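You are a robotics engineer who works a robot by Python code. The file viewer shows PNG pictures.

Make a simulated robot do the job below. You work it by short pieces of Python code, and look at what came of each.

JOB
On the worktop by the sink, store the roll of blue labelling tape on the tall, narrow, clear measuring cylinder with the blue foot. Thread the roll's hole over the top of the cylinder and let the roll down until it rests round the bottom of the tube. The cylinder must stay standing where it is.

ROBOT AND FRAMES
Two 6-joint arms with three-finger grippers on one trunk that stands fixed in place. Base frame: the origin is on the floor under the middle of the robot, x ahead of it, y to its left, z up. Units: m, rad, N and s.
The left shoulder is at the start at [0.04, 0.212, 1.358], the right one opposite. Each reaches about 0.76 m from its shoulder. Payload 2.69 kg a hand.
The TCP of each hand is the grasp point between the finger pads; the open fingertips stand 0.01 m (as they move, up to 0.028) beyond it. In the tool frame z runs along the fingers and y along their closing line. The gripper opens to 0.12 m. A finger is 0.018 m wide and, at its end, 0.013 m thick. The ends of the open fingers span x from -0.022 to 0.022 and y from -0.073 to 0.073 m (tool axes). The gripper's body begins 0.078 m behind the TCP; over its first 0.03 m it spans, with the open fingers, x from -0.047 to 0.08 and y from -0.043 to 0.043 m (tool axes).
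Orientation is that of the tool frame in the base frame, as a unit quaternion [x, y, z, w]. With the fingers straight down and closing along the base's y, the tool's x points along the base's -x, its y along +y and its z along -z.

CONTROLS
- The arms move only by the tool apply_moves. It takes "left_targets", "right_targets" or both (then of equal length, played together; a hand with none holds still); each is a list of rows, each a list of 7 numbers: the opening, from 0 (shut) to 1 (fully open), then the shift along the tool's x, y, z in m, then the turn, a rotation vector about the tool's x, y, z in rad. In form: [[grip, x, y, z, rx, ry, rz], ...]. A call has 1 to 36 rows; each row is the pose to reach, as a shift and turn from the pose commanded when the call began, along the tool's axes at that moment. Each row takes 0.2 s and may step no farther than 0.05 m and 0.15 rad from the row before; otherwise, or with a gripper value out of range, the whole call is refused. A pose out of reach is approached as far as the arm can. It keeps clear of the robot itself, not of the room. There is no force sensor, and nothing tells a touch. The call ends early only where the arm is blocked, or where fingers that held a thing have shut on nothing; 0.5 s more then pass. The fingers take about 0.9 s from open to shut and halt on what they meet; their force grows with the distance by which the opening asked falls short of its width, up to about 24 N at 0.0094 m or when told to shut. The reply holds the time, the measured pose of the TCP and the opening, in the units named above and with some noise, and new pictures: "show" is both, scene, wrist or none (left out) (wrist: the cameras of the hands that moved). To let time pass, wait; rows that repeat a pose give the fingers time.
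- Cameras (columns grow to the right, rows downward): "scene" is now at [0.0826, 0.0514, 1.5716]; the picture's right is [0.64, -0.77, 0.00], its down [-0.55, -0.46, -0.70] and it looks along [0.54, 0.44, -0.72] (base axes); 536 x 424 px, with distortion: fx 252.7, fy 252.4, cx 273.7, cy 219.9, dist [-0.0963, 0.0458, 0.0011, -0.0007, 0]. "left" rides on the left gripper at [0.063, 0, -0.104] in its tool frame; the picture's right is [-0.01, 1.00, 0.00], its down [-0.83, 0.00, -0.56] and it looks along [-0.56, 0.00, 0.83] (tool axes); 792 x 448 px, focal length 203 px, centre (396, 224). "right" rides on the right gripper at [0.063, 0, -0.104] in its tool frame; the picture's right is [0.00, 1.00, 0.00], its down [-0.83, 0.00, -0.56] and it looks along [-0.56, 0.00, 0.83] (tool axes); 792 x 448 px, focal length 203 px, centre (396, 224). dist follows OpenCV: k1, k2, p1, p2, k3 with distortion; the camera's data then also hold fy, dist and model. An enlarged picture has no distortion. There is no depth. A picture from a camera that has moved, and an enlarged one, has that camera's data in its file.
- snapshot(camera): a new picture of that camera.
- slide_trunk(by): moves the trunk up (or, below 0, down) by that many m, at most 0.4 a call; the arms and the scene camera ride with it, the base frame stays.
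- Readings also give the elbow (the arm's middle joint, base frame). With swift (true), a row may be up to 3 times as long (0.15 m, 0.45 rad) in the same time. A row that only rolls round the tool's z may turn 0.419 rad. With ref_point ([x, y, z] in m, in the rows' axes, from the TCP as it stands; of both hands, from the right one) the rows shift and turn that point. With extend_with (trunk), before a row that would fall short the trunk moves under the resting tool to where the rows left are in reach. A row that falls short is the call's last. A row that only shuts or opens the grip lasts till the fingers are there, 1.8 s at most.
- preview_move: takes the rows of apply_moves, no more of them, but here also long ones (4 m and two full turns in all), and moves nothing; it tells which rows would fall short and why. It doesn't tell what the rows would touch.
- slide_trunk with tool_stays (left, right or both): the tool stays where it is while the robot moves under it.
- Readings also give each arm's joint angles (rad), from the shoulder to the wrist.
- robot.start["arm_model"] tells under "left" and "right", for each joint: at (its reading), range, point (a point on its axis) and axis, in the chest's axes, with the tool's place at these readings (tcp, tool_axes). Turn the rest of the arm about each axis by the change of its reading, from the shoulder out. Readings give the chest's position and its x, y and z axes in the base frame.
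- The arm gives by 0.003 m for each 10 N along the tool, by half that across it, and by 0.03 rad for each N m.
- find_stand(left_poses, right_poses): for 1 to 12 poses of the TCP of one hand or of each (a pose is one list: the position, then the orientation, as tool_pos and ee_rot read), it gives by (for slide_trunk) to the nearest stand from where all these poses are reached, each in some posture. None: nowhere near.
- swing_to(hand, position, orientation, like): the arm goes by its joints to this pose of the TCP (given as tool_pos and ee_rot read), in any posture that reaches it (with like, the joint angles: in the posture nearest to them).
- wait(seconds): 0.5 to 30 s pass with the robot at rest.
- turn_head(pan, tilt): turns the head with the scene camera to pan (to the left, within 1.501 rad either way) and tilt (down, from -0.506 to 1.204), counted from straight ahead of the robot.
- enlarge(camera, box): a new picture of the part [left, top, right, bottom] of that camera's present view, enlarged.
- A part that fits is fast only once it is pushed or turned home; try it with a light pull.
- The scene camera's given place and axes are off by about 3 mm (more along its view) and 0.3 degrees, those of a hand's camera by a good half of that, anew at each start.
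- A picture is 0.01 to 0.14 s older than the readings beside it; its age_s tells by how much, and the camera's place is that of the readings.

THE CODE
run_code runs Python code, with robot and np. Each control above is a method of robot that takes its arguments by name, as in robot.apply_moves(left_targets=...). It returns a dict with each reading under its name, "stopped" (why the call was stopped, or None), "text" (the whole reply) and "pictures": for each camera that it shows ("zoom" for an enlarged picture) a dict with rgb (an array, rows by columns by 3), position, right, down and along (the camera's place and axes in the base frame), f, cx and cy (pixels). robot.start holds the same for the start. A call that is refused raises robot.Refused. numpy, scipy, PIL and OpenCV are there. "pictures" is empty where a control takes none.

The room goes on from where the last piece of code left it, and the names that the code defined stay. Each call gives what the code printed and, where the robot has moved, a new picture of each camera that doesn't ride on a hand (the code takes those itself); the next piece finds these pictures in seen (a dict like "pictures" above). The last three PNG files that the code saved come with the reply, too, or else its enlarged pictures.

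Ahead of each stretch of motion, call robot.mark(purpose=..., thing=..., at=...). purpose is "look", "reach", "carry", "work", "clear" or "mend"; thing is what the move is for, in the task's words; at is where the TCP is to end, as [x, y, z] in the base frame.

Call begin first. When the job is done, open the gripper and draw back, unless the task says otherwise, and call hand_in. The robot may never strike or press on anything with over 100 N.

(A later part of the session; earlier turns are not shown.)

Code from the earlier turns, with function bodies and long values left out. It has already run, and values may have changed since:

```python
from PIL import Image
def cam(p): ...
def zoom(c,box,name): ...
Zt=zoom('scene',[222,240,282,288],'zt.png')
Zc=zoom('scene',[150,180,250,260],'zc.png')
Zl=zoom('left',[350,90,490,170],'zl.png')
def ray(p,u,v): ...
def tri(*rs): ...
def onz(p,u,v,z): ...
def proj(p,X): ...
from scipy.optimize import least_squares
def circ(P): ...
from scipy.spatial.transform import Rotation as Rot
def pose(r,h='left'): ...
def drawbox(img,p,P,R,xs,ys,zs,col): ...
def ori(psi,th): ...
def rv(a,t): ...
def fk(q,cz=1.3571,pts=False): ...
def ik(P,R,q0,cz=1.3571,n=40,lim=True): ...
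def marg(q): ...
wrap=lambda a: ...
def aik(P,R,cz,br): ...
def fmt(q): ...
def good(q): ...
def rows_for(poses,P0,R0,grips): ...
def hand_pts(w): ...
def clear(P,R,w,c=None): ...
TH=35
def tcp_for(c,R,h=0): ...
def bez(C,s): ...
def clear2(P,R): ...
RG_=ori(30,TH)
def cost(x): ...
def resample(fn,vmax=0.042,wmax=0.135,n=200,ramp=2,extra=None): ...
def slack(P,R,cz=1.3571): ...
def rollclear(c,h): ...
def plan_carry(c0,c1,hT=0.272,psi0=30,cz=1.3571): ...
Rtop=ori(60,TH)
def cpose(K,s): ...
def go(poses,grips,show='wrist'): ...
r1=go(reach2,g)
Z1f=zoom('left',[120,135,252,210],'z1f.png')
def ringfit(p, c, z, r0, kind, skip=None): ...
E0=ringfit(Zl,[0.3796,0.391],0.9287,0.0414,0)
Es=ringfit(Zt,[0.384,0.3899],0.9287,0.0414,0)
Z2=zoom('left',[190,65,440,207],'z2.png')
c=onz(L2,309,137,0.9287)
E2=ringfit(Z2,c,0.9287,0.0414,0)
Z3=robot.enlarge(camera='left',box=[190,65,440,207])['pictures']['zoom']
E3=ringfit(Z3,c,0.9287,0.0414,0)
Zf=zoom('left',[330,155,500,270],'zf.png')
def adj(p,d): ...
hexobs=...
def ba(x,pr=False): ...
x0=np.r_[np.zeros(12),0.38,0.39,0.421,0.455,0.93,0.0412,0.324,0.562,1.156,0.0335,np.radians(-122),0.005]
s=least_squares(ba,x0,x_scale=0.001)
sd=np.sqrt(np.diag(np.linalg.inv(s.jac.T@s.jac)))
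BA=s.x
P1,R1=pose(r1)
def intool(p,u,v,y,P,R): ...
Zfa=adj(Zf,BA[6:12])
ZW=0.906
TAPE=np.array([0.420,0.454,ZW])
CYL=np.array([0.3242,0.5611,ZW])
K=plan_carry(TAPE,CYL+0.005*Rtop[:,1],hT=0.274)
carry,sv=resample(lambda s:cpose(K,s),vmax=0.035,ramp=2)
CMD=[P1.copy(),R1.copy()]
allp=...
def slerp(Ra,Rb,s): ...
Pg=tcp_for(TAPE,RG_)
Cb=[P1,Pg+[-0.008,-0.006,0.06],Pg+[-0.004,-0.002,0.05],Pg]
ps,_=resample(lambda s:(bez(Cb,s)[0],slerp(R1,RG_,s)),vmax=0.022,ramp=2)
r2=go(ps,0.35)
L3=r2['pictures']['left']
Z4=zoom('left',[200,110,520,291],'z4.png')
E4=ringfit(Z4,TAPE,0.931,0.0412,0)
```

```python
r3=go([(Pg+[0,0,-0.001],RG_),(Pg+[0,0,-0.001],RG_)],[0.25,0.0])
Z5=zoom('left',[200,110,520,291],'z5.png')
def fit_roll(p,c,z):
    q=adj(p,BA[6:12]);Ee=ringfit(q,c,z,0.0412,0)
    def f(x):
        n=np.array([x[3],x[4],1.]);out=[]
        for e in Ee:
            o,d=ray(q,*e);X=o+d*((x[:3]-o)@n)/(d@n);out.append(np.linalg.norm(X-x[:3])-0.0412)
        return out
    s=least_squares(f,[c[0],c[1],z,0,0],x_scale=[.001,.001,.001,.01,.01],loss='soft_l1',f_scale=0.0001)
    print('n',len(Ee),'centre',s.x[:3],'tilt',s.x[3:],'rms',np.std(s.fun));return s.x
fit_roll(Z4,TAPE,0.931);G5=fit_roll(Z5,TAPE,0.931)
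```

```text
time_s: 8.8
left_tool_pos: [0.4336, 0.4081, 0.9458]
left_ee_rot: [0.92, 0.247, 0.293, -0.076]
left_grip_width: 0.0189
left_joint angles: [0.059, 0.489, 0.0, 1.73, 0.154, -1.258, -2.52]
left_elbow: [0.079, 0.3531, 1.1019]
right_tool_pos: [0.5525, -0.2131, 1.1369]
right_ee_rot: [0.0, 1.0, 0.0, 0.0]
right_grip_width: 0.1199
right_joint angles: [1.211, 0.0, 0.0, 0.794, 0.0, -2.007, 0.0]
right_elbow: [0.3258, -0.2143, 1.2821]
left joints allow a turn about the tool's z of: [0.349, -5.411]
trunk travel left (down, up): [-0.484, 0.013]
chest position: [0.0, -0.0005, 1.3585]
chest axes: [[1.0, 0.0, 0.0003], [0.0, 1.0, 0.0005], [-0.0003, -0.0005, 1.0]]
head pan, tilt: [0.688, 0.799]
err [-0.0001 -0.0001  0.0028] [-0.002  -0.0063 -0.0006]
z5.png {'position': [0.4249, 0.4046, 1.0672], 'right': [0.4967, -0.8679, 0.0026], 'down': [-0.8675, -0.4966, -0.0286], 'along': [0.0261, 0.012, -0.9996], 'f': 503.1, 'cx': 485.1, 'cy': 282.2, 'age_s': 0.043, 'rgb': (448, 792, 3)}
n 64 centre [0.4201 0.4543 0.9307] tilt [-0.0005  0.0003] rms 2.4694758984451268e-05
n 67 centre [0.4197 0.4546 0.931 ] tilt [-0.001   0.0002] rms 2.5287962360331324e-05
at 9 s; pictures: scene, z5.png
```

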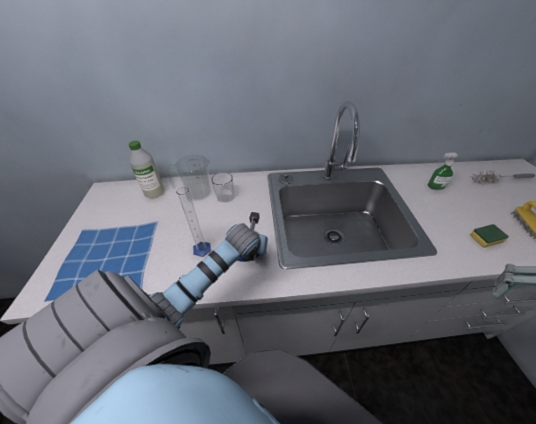

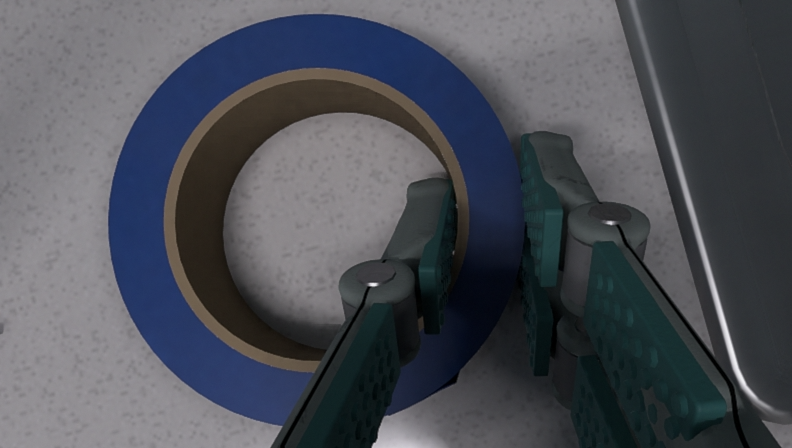

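```python
def cpose(K,s):
    b=bez(K,s)[0];R=ori(b[3],TH);return tcp_for(np.array([b[0],b[1],0.904]),R,b[2]),R
aT=np.array([0.5,0.866,0])
K=plan_carry(TAPE,CYL+0.005*Rtop[:,1]-0.001*aT,hT=0.274)
carry,sv=resample(lambda s:cpose(K,s),vmax=0.032,ramp=3)
pv=robot.preview_move(left_targets=rows_for(carry,*CMD,[0]*len(carry)))['text'];print(len(carry),pv)
if 'every row' in pv:
    robot.mark(purpose='carry',thing='roll of blue labelling tape',at=carry[-1][0].tolist())
    r4=go(carry,0.0)
    L4=r4['pictures']['left'];Image.fromarray(L4['rgb']).save('l4.png')
    Z6=zoom('left',[200,110,520,291],'z6.png')
    Zs6=zoom('scene',[130,120,260,223],'zs6.png')
    P3,R3=pose(r3);P4,R4=pose(r4);cin=R3.T@(G5[:3]-P3);ce=P4+R4@cin;print(ce)
    G6=fit_roll(Z6,ce,ce[2])
```

```text
15 every row is in reach
time_s: 12.3
left_tool_pos: [0.3617, 0.5243, 1.2169]
left_ee_rot: [0.829, 0.472, 0.261, -0.146]
left_grip_width: 0.0184
left_joint angles: [0.347, 1.33, 0.0, 2.04, 0.876, -1.883, -1.845]
left_elbow: [0.0859, 0.4975, 1.3021]
right_tool_pos: [0.5528, -0.2123, 1.1369]
right_ee_rot: [0.0, 1.0, 0.0, 0.0]
right_grip_width: 0.1199
right_joint angles: [1.211, 0.0, 0.0, 0.796, 0.0, -2.007, 0.0]
right_elbow: [0.3258, -0.2143, 1.2821]
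left joints allow a turn about the tool's z of: [1.047, -4.712]
trunk travel left (down, up): [-0.484, 0.013]
chest position: [-0.0003, -0.0007, 1.3584]
chest axes: [[1.0, 0.0, -0.0001], [0.0, 1.0, -0.0004], [0.0001, 0.0004, 1.0]]
head pan, tilt: [0.688, 0.799]
err [-0.0005 -0.      0.0009] [-0.005  -0.002   0.0049]
z6.png {'position': [0.3564, 0.5184, 1.3376], 'right': [0.8565, -0.5161, 0.005], 'down': [-0.5159, -0.8564, -0.0202], 'along': [0.0147, 0.0147, -0.9998], 'f': 503.1, 'cx': 485.1, 'cy': 282.2, 'age_s': 0.046, 'rgb': (448, 792, 3)}
zs6.png {'position': [0.0825, 0.0518, 1.5718], 'right': [0.635, -0.7725, 0.0002], 'down': [-0.5537, -0.4553, -0.6973], 'along': [0.5388, 0.4426, -0.7168], 'f': 992.9, 'cx': 587.8, 'cy': 408.9, 'age_s': 0.052, 'rgb': (421, 536, 3)}
[0.3268 0.5579 1.202 ]
n 67 centre [0.3274 0.5587 1.2008] tilt [-0.0034  0.0016] rms 2.7761152856584602e-05
at 12 s; pictures: scene, l4.png, z6.png, zs6.png
```

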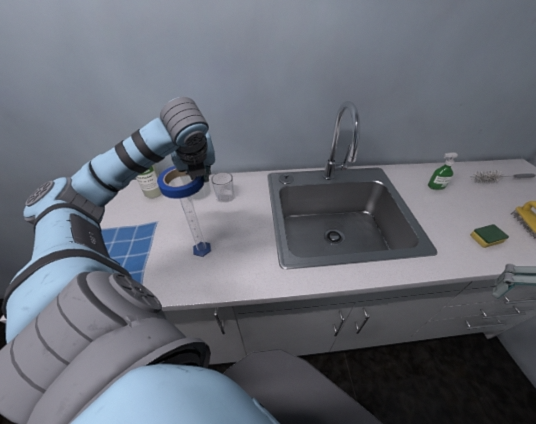

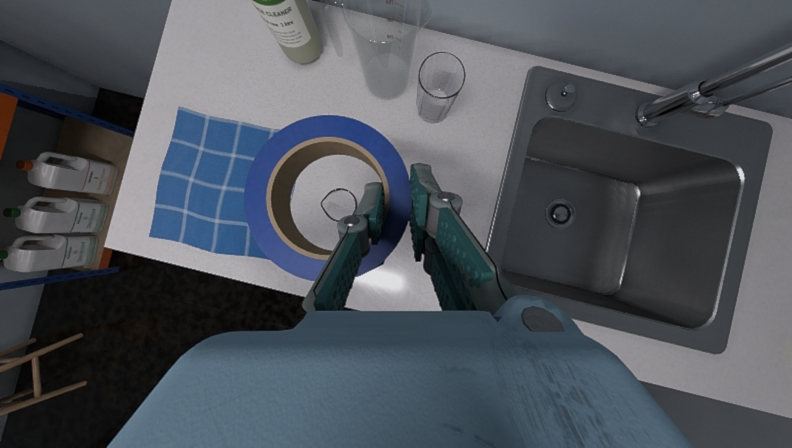

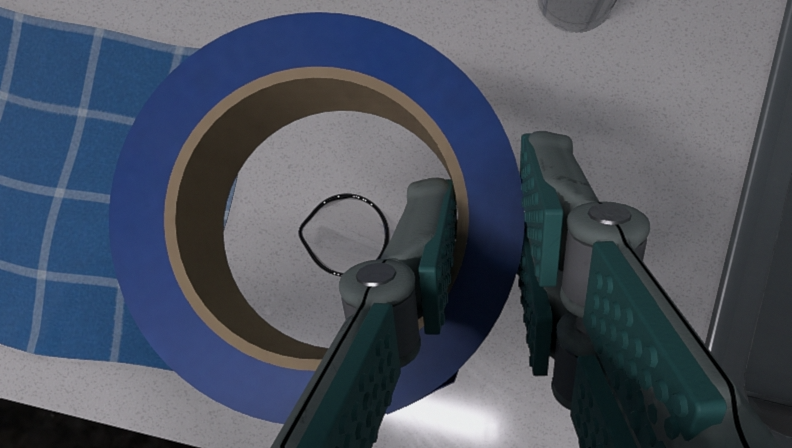

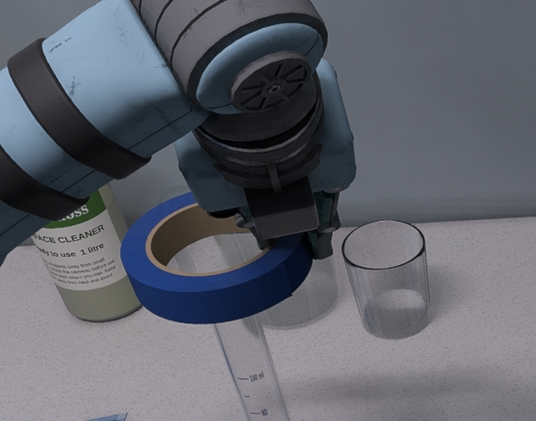

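```python
Z6a=adj(Z6,BA[6:12])
print(circ([onz(Z6a,*q,1.1565) for q in [(349,194),(390,235),(378,206),(335,274),(386,253)]]),onz(Z6a,299,233,1.1565))
Zf6=zoom('scene',[170,220,234,271],'zf6.png')
Pc,Rcmd=CMD
cin=Rcmd.T@(G6[:3]-Pc)   # roll's top centre relative to the commanded pose
psiT=K[5,3];c_top=G6[:3].copy()
sm=lambda x:(lambda t:t*t*(3-2*t))(np.clip(x,0,1))
def dpose(s):
    z=c_top[2]+(0.9308-c_top[2])*s
    R=ori(psiT+(62-psiT)*sm(s/0.25),TH)
    mid=CYL+0.005*R[:,1];end=CYL+0.002*R[:,1]
    c=c_top+(mid-c_top)*sm(s/0.08)+(end-mid)*sm((s-0.7)/0.22);c[2]=z
    return c-R@cin,R
down,sv=resample(dpose,vmax=0.022,ramp=3)
for p,r in down:print(p,fmt(aik(p,r,1.358,'dn')),round(slack(p,r),4))
print(robot.preview_move(left_targets=rows_for(down,*CMD,[0]*len(down)))['text'])
```

```text
(array([0.3249, 0.5604]), np.float64(0.014773238441809396), np.float64(1.8387825172111415e-05)) [0.31   0.5702 1.1565]
zf6.png {'position': [0.0825, 0.0518, 1.5718], 'right': [0.635, -0.7725, 0.0002], 'down': [-0.5537, -0.4553, -0.6973], 'along': [0.5388, 0.4426, -0.7168], 'f': 2048.0, 'cx': 856.7, 'cy': -0.8, 'age_s': 0.052, 'rgb': (421, 536, 3)}
[0.3624 0.5243 1.2108] [0.3, 1.3, 2.0, 0.8, -1.9, -1.9] m0.12 0.0081
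[0.3634 0.5244 1.2005] [0.3, 1.3, 2.0, 0.8, -1.9, -1.8] m0.14 0.0087
[0.3642 0.5251 1.1849] [0.3, 1.3, 2.0, 0.8, -1.8, -1.8] m0.16 0.0103
[0.365  0.526  1.1642] [0.2, 1.2, 2.0, 0.7, -1.8, -1.8] m0.18 0.0137
[0.3652 0.5263 1.1434] [0.2, 1.2, 2.0, 0.7, -1.8, -1.8] m0.22 0.0164
[0.3652 0.5263 1.1226] [0.1, 1.2, 2.0, 0.6, -1.7, -1.8] m0.26 0.0196
[0.3652 0.5263 1.1018] [0.1, 1.1, 2.0, 0.6, -1.7, -1.8] m0.30 0.0241
[0.3652 0.5263 1.081 ] [0.1, 1.1, 1.9, 0.5, -1.7, -1.8] m0.33 0.0301
[0.3652 0.5263 1.0602] [0.0, 1.0, 1.9, 0.5, -1.6, -1.8] m0.37 0.0373
[0.3652 0.5263 1.0394] [0.0, 1.0, 1.9, 0.4, -1.6, -1.9] m0.41 0.0458
[0.3651 0.5263 1.0187] [0.0, 0.9, 1.8, 0.3, -1.5, -1.9] m0.46 0.0552
[0.364  0.5269 0.9979] [-0.0, 0.9, 1.8, 0.3, -1.5, -1.9] m0.51 0.0647
[0.3628 0.5276 0.9772] [-0.0, 0.8, 1.7, 0.2, -1.4, -1.9] m0.57 0.0752
[0.3626 0.5277 0.9616] [-0.0, 0.8, 1.7, 0.2, -1.4, -1.9] m0.61 0.0843
[0.3626 0.5277 0.9512] [-0.0, 0.7, 1.7, 0.2, -1.4, -2.0] m0.64 0.0907
[0.3626 0.5277 0.946 ] [-0.0, 0.7, 1.6, 0.2, -1.3, -2.0] m0.66 0.094
every row is in reach
at 12 s; pictures: scene, zf6.png
```

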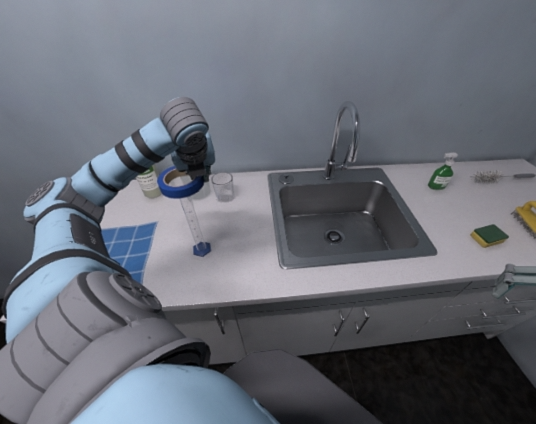

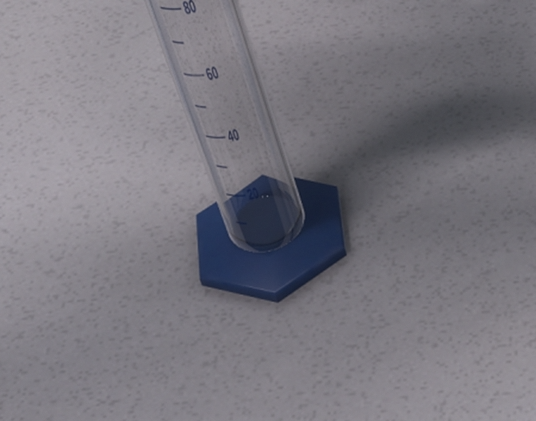

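```python
down=[(p+np.array([0,0,-0.0015])*s_,r) for (p,r),s_ in zip(down,sv)]
robot.mark(purpose='carry',thing='roll of blue labelling tape',at=down[-1][0].tolist())
r5=go(down,0.0)
L5=r5['pictures']['left'];Image.fromarray(L5['rgb']).save('l5.png')
Z7=zoom('left',[200,110,520,291],'z7.png')
Zs7=zoom('scene',[140,175,270,278],'zs7.png')
G7=fit_roll(Z7,CYL+0.002*Rtop[:,1],0.931)
```

```text
time_s: 15.9
left_tool_pos: [0.3622, 0.5286, 0.9457]
left_ee_rot: [0.816, 0.494, 0.257, -0.155]
left_grip_width: 0.0184
left_joint angles: [-0.023, 0.737, 0.0, 1.637, 0.178, -1.346, -1.953]
left_elbow: [0.0634, 0.4104, 1.1397]
right_tool_pos: [0.5526, -0.2129, 1.1368]
right_ee_rot: [0.0, 1.0, 0.0, 0.0]
right_grip_width: 0.1199
right_joint angles: [1.211, 0.0, 0.0, 0.796, 0.0, -2.007, 0.0]
right_elbow: [0.3258, -0.2143, 1.2821]
left joints allow a turn about the tool's z of: [1.047, -4.887]
trunk travel left (down, up): [-0.484, 0.013]
chest position: [0.0006, -0.0007, 1.3573]
chest axes: [[1.0, 0.0, 0.0001], [0.0, 1.0, 0.0002], [-0.0001, -0.0002, 1.0]]
head pan, tilt: [0.688, 0.799]
err [-0.0004  0.0009  0.0012] [-0.0015 -0.0003  0.0063]
z7.png {'position': [0.3589, 0.5225, 1.0666], 'right': [0.883, -0.4694, 0.0017], 'down': [-0.4692, -0.8828, -0.02], 'along': [0.0109, 0.0168, -0.9998], 'f': 503.1, 'cx': 485.1, 'cy': 282.2, 'age_s': 0.032, 'rgb': (448, 792, 3)}
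zs7.png {'position': [0.0822, 0.0509, 1.5719], 'right': [0.635, -0.7725, -0.0001], 'down': [-0.5535, -0.4549, -0.6976], 'along': [0.5389, 0.4431, -0.7165], 'f': 1005.2, 'cx': 548.3, 'cy': 183.8, 'age_s': 0.037, 'rgb': (421, 536, 3)}
n 60 centre [0.3271 0.5606 0.9308] tilt [-0.0814  0.0362] rms 0.0005775790191346413
at 16 s; pictures: scene, l5.png, z7.png, zs7.png
```

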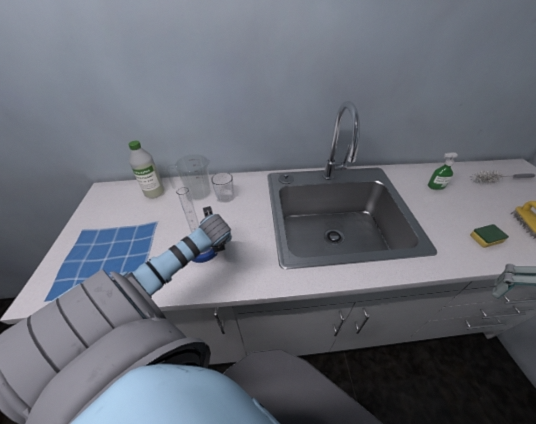

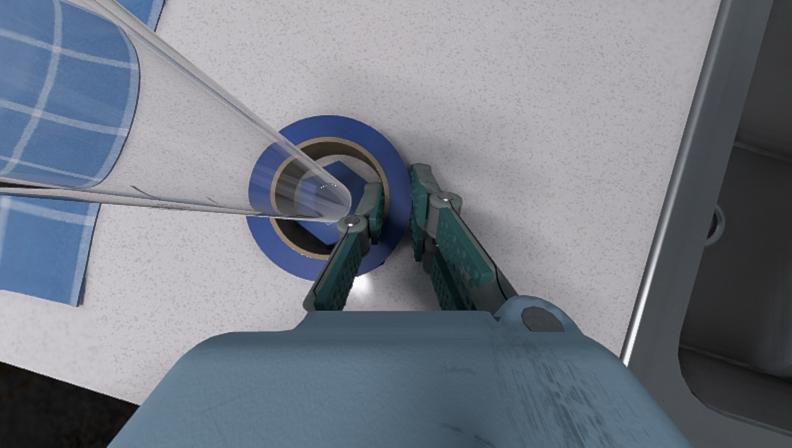

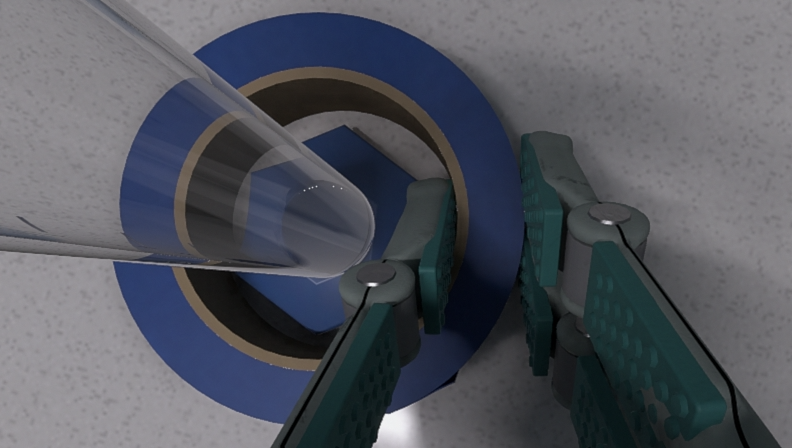

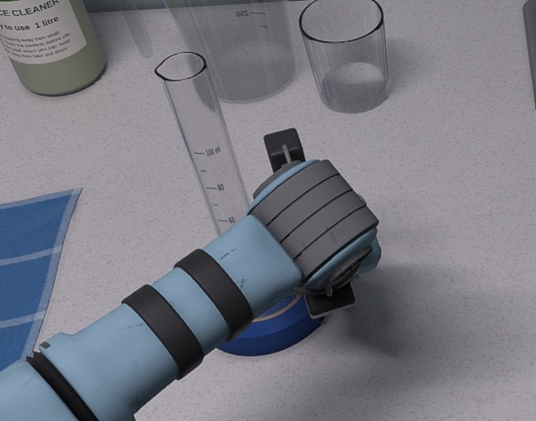

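```python
Pc,Rcmd=CMD[0].copy(),CMD[1].copy()
y_,z_=Rcmd[:,1],Rcmd[:,2];up=np.array([0,0,1.])
Pend=Pc-0.12*z_+0.06*y_
Cb=[Pc,Pc-0.035*z_+0.008*up,Pc-0.07*z_+0.008*up+0.008*y_,Pend]
back,sv=resample(lambda s:(bez(Cb,s)[0],Rcmd),vmax=0.025,ramp=2)
gs=[0.225+0.775*float(np.clip((s_-0.5)/0.5,0,1))**1.5 for s_ in sv]
for (p,r),g in zip(back,gs):print(p,round(g,2),round(clear(p,r,g*0.12),3),(p-Pc)@y_)
pv=robot.preview_move(left_targets=rows_for(back,*CMD,gs))['text'];print(pv)
if 'every row' in pv:
    robot.mark(purpose='clear',thing='roll of blue labelling tape',at=Pend.tolist())
    r6=go([(Pc,Rcmd)],0.225,show='none')
    if 0.024<r6['left_grip_width']<0.031:
        r7=go(back,gs)
        L6=r7['pictures']['left'];Image.fromarray(L6['rgb']).save('l6.png')
        Zs8=zoom('scene',[140,175,270,278],'zs8.png')
```

```text
[0.3609 0.5243 0.9513] 0.23 0.005 0.00010289670214528211
[0.3582 0.5169 0.9647] 0.23 0.006 0.0011249074338501672
[0.3564 0.5041 0.984 ] 0.23 0.013 0.005631835586295967
[0.3585 0.4891 1.0017] 0.27 0.025 0.014506370519462538
[0.3643 0.4727 1.0173] 0.48 0.033 0.027281733896962916
[0.3728 0.4558 1.0308] 0.73 0.041 0.0427756961046981
[0.3796 0.4444 1.0389] 0.91 0.047 0.054111017009004
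[0.3833 0.4387 1.0428] 1.0 0.051 0.06000000000000006
every row is in reach
time_s: 16.4
left_tool_pos: [0.3619, 0.5287, 0.9458]
left_ee_rot: [0.816, 0.494, 0.257, -0.155]
left_grip_width: 0.0269
left_joint angles: [-0.023, 0.738, 0.0, 1.639, 0.178, -1.347, -1.951]
left_elbow: [0.063, 0.4115, 1.1413]
right_tool_pos: [0.5526, -0.2127, 1.1369]
right_ee_rot: [0.0, 1.0, 0.0, 0.0]
right_grip_width: 0.1199
right_joint angles: [1.211, 0.0, 0.0, 0.794, 0.0, -2.007, 0.0]
right_elbow: [0.3258, -0.2143, 1.2821]
left joints allow a turn about the tool's z of: [1.047, -4.887]
trunk travel left (down, up): [-0.484, 0.013]
chest position: [0.0006, -0.0005, 1.3573]
chest axes: [[1.0, 0.0, 0.0001], [0.0, 1.0, 0.0], [-0.0001, 0.0, 1.0]]
head pan, tilt: [0.688, 0.799]
err [-0.0007  0.001   0.0013] [-0.0015 -0.0003  0.0063]
time_s: 18.4
left_tool_pos: [0.3829, 0.4375, 1.0435]
left_ee_rot: [0.815, 0.495, 0.259, -0.153]
left_grip_width: 0.1197
left_joint angles: [0.175, 0.565, 0.0, 2.019, 0.03, -1.892, -2.051]
left_elbow: [0.1103, 0.3721, 1.1218]
right_tool_pos: [0.553, -0.2126, 1.1366]
right_ee_rot: [0.0, 1.0, 0.0, -0.001]
right_grip_width: 0.1199
right_joint angles: [1.211, 0.0, 0.0, 0.796, 0.0, -2.007, 0.0]
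right_elbow: [0.3258, -0.2143, 1.2821]
left joints allow a turn about the tool's z of: [0.873, -5.061]
trunk travel left (down, up): [-0.484, 0.013]
chest position: [0.0011, -0.0003, 1.3573]
chest axes: [[1.0, 0.0, -0.0003], [0.0, 1.0, -0.0001], [0.0003, 0.0001, 1.0]]
head pan, tilt: [0.688, 0.799]
err [-0.0004 -0.0012  0.0007] [-0.003  -0.0063  0.0073]
zs8.png {'position': [0.0828, 0.0513, 1.5718], 'right': [0.635, -0.7725, -0.0001], 'down': [-0.5538, -0.4551, -0.6973], 'along': [0.5386, 0.4429, -0.7168], 'f': 1005.2, 'cx': 548.3, 'cy': 183.8, 'age_s': 0.044, 'rgb': (421, 536, 3)}
at 18 s; pictures: scene, l6.png, zs8.png
```

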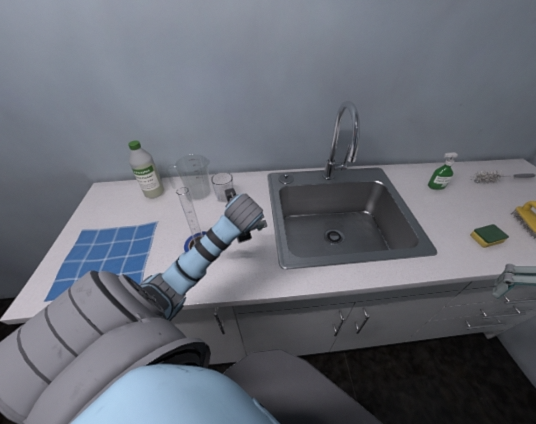

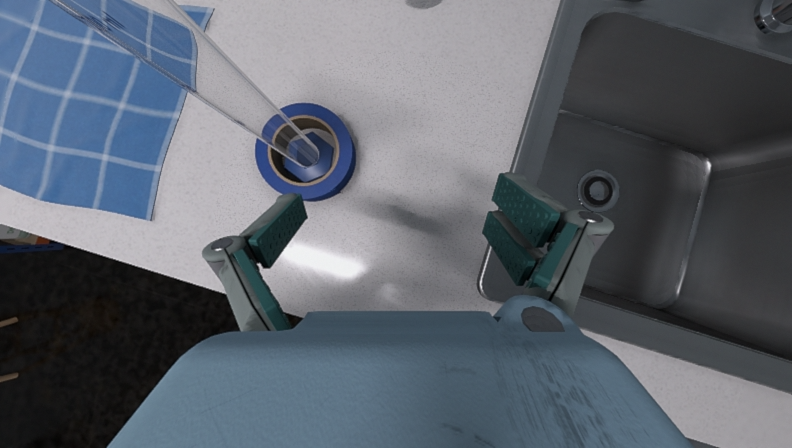

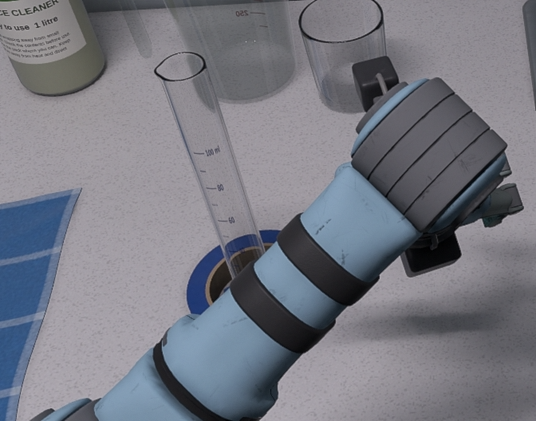

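```python
Z9=zoom('left',[205,95,405,208],'z9.png')
q=adj(Z9,BA[6:12]);Ee=ringfit(q,CYL+0.002*Rtop[:,1],0.931,0.0412,0)
Ee=np.array([e for e in Ee if e[0]>400 or e[1]>260])
print(len(Ee),circ([onz(q,*e,0.931) for e in Ee]))
Zc2=zoom('scene',[150,180,250,260],'zc2.png')
def rim(p):
    g=p['rgb'][30:90,135:225].astype(float).mean(2);v,u=np.where(g<55);return onz(p,u.mean()+135,v.mean()+30,1.1565)
print(rim(Zc),rim(Zc2))
```

```text
z9.png {'position': [0.3788, 0.4322, 1.1657], 'right': [0.885, -0.4657, 0.0042], 'down': [-0.4654, -0.8848, -0.0232], 'along': [0.0145, 0.0186, -0.9997], 'f': 804.9, 'cx': 756.4, 'cy': 511.1, 'age_s': 0.038, 'rgb': (448, 792, 3)}
63 (array([0.3259, 0.5615]), np.float64(0.041281467067675603), np.float64(2.3521797307760247e-05))
zc2.png {'position': [0.0828, 0.0513, 1.5718], 'right': [0.635, -0.7725, -0.0001], 'down': [-0.5538, -0.4551, -0.6973], 'along': [0.5386, 0.4429, -0.7168], 'f': 1299.9, 'cx': 654.3, 'cy': 210.5, 'age_s': 0.044, 'rgb': (421, 536, 3)}
[0.3249 0.5582 1.1565] [0.3248 0.5582 1.1565]
at 18 s; pictures: z9.png, zc2.png
```

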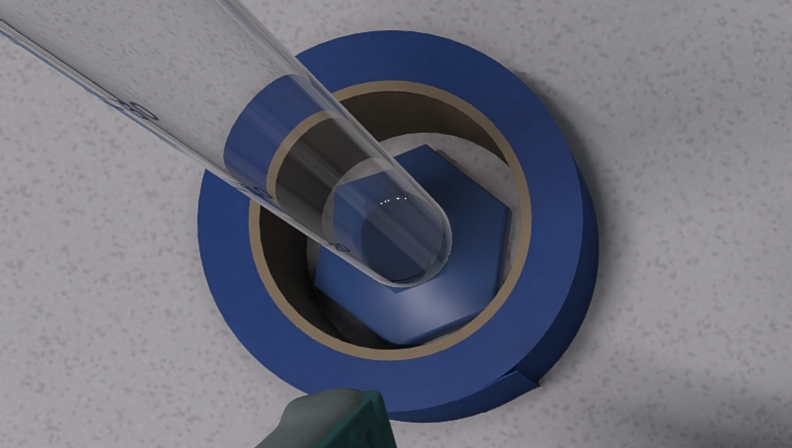

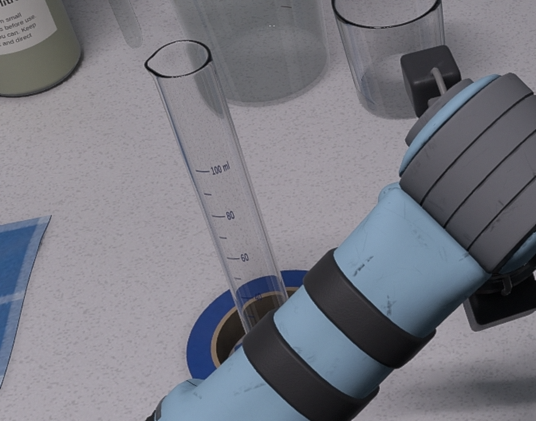

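Request:
hand_in()

```text
Handed in.
```

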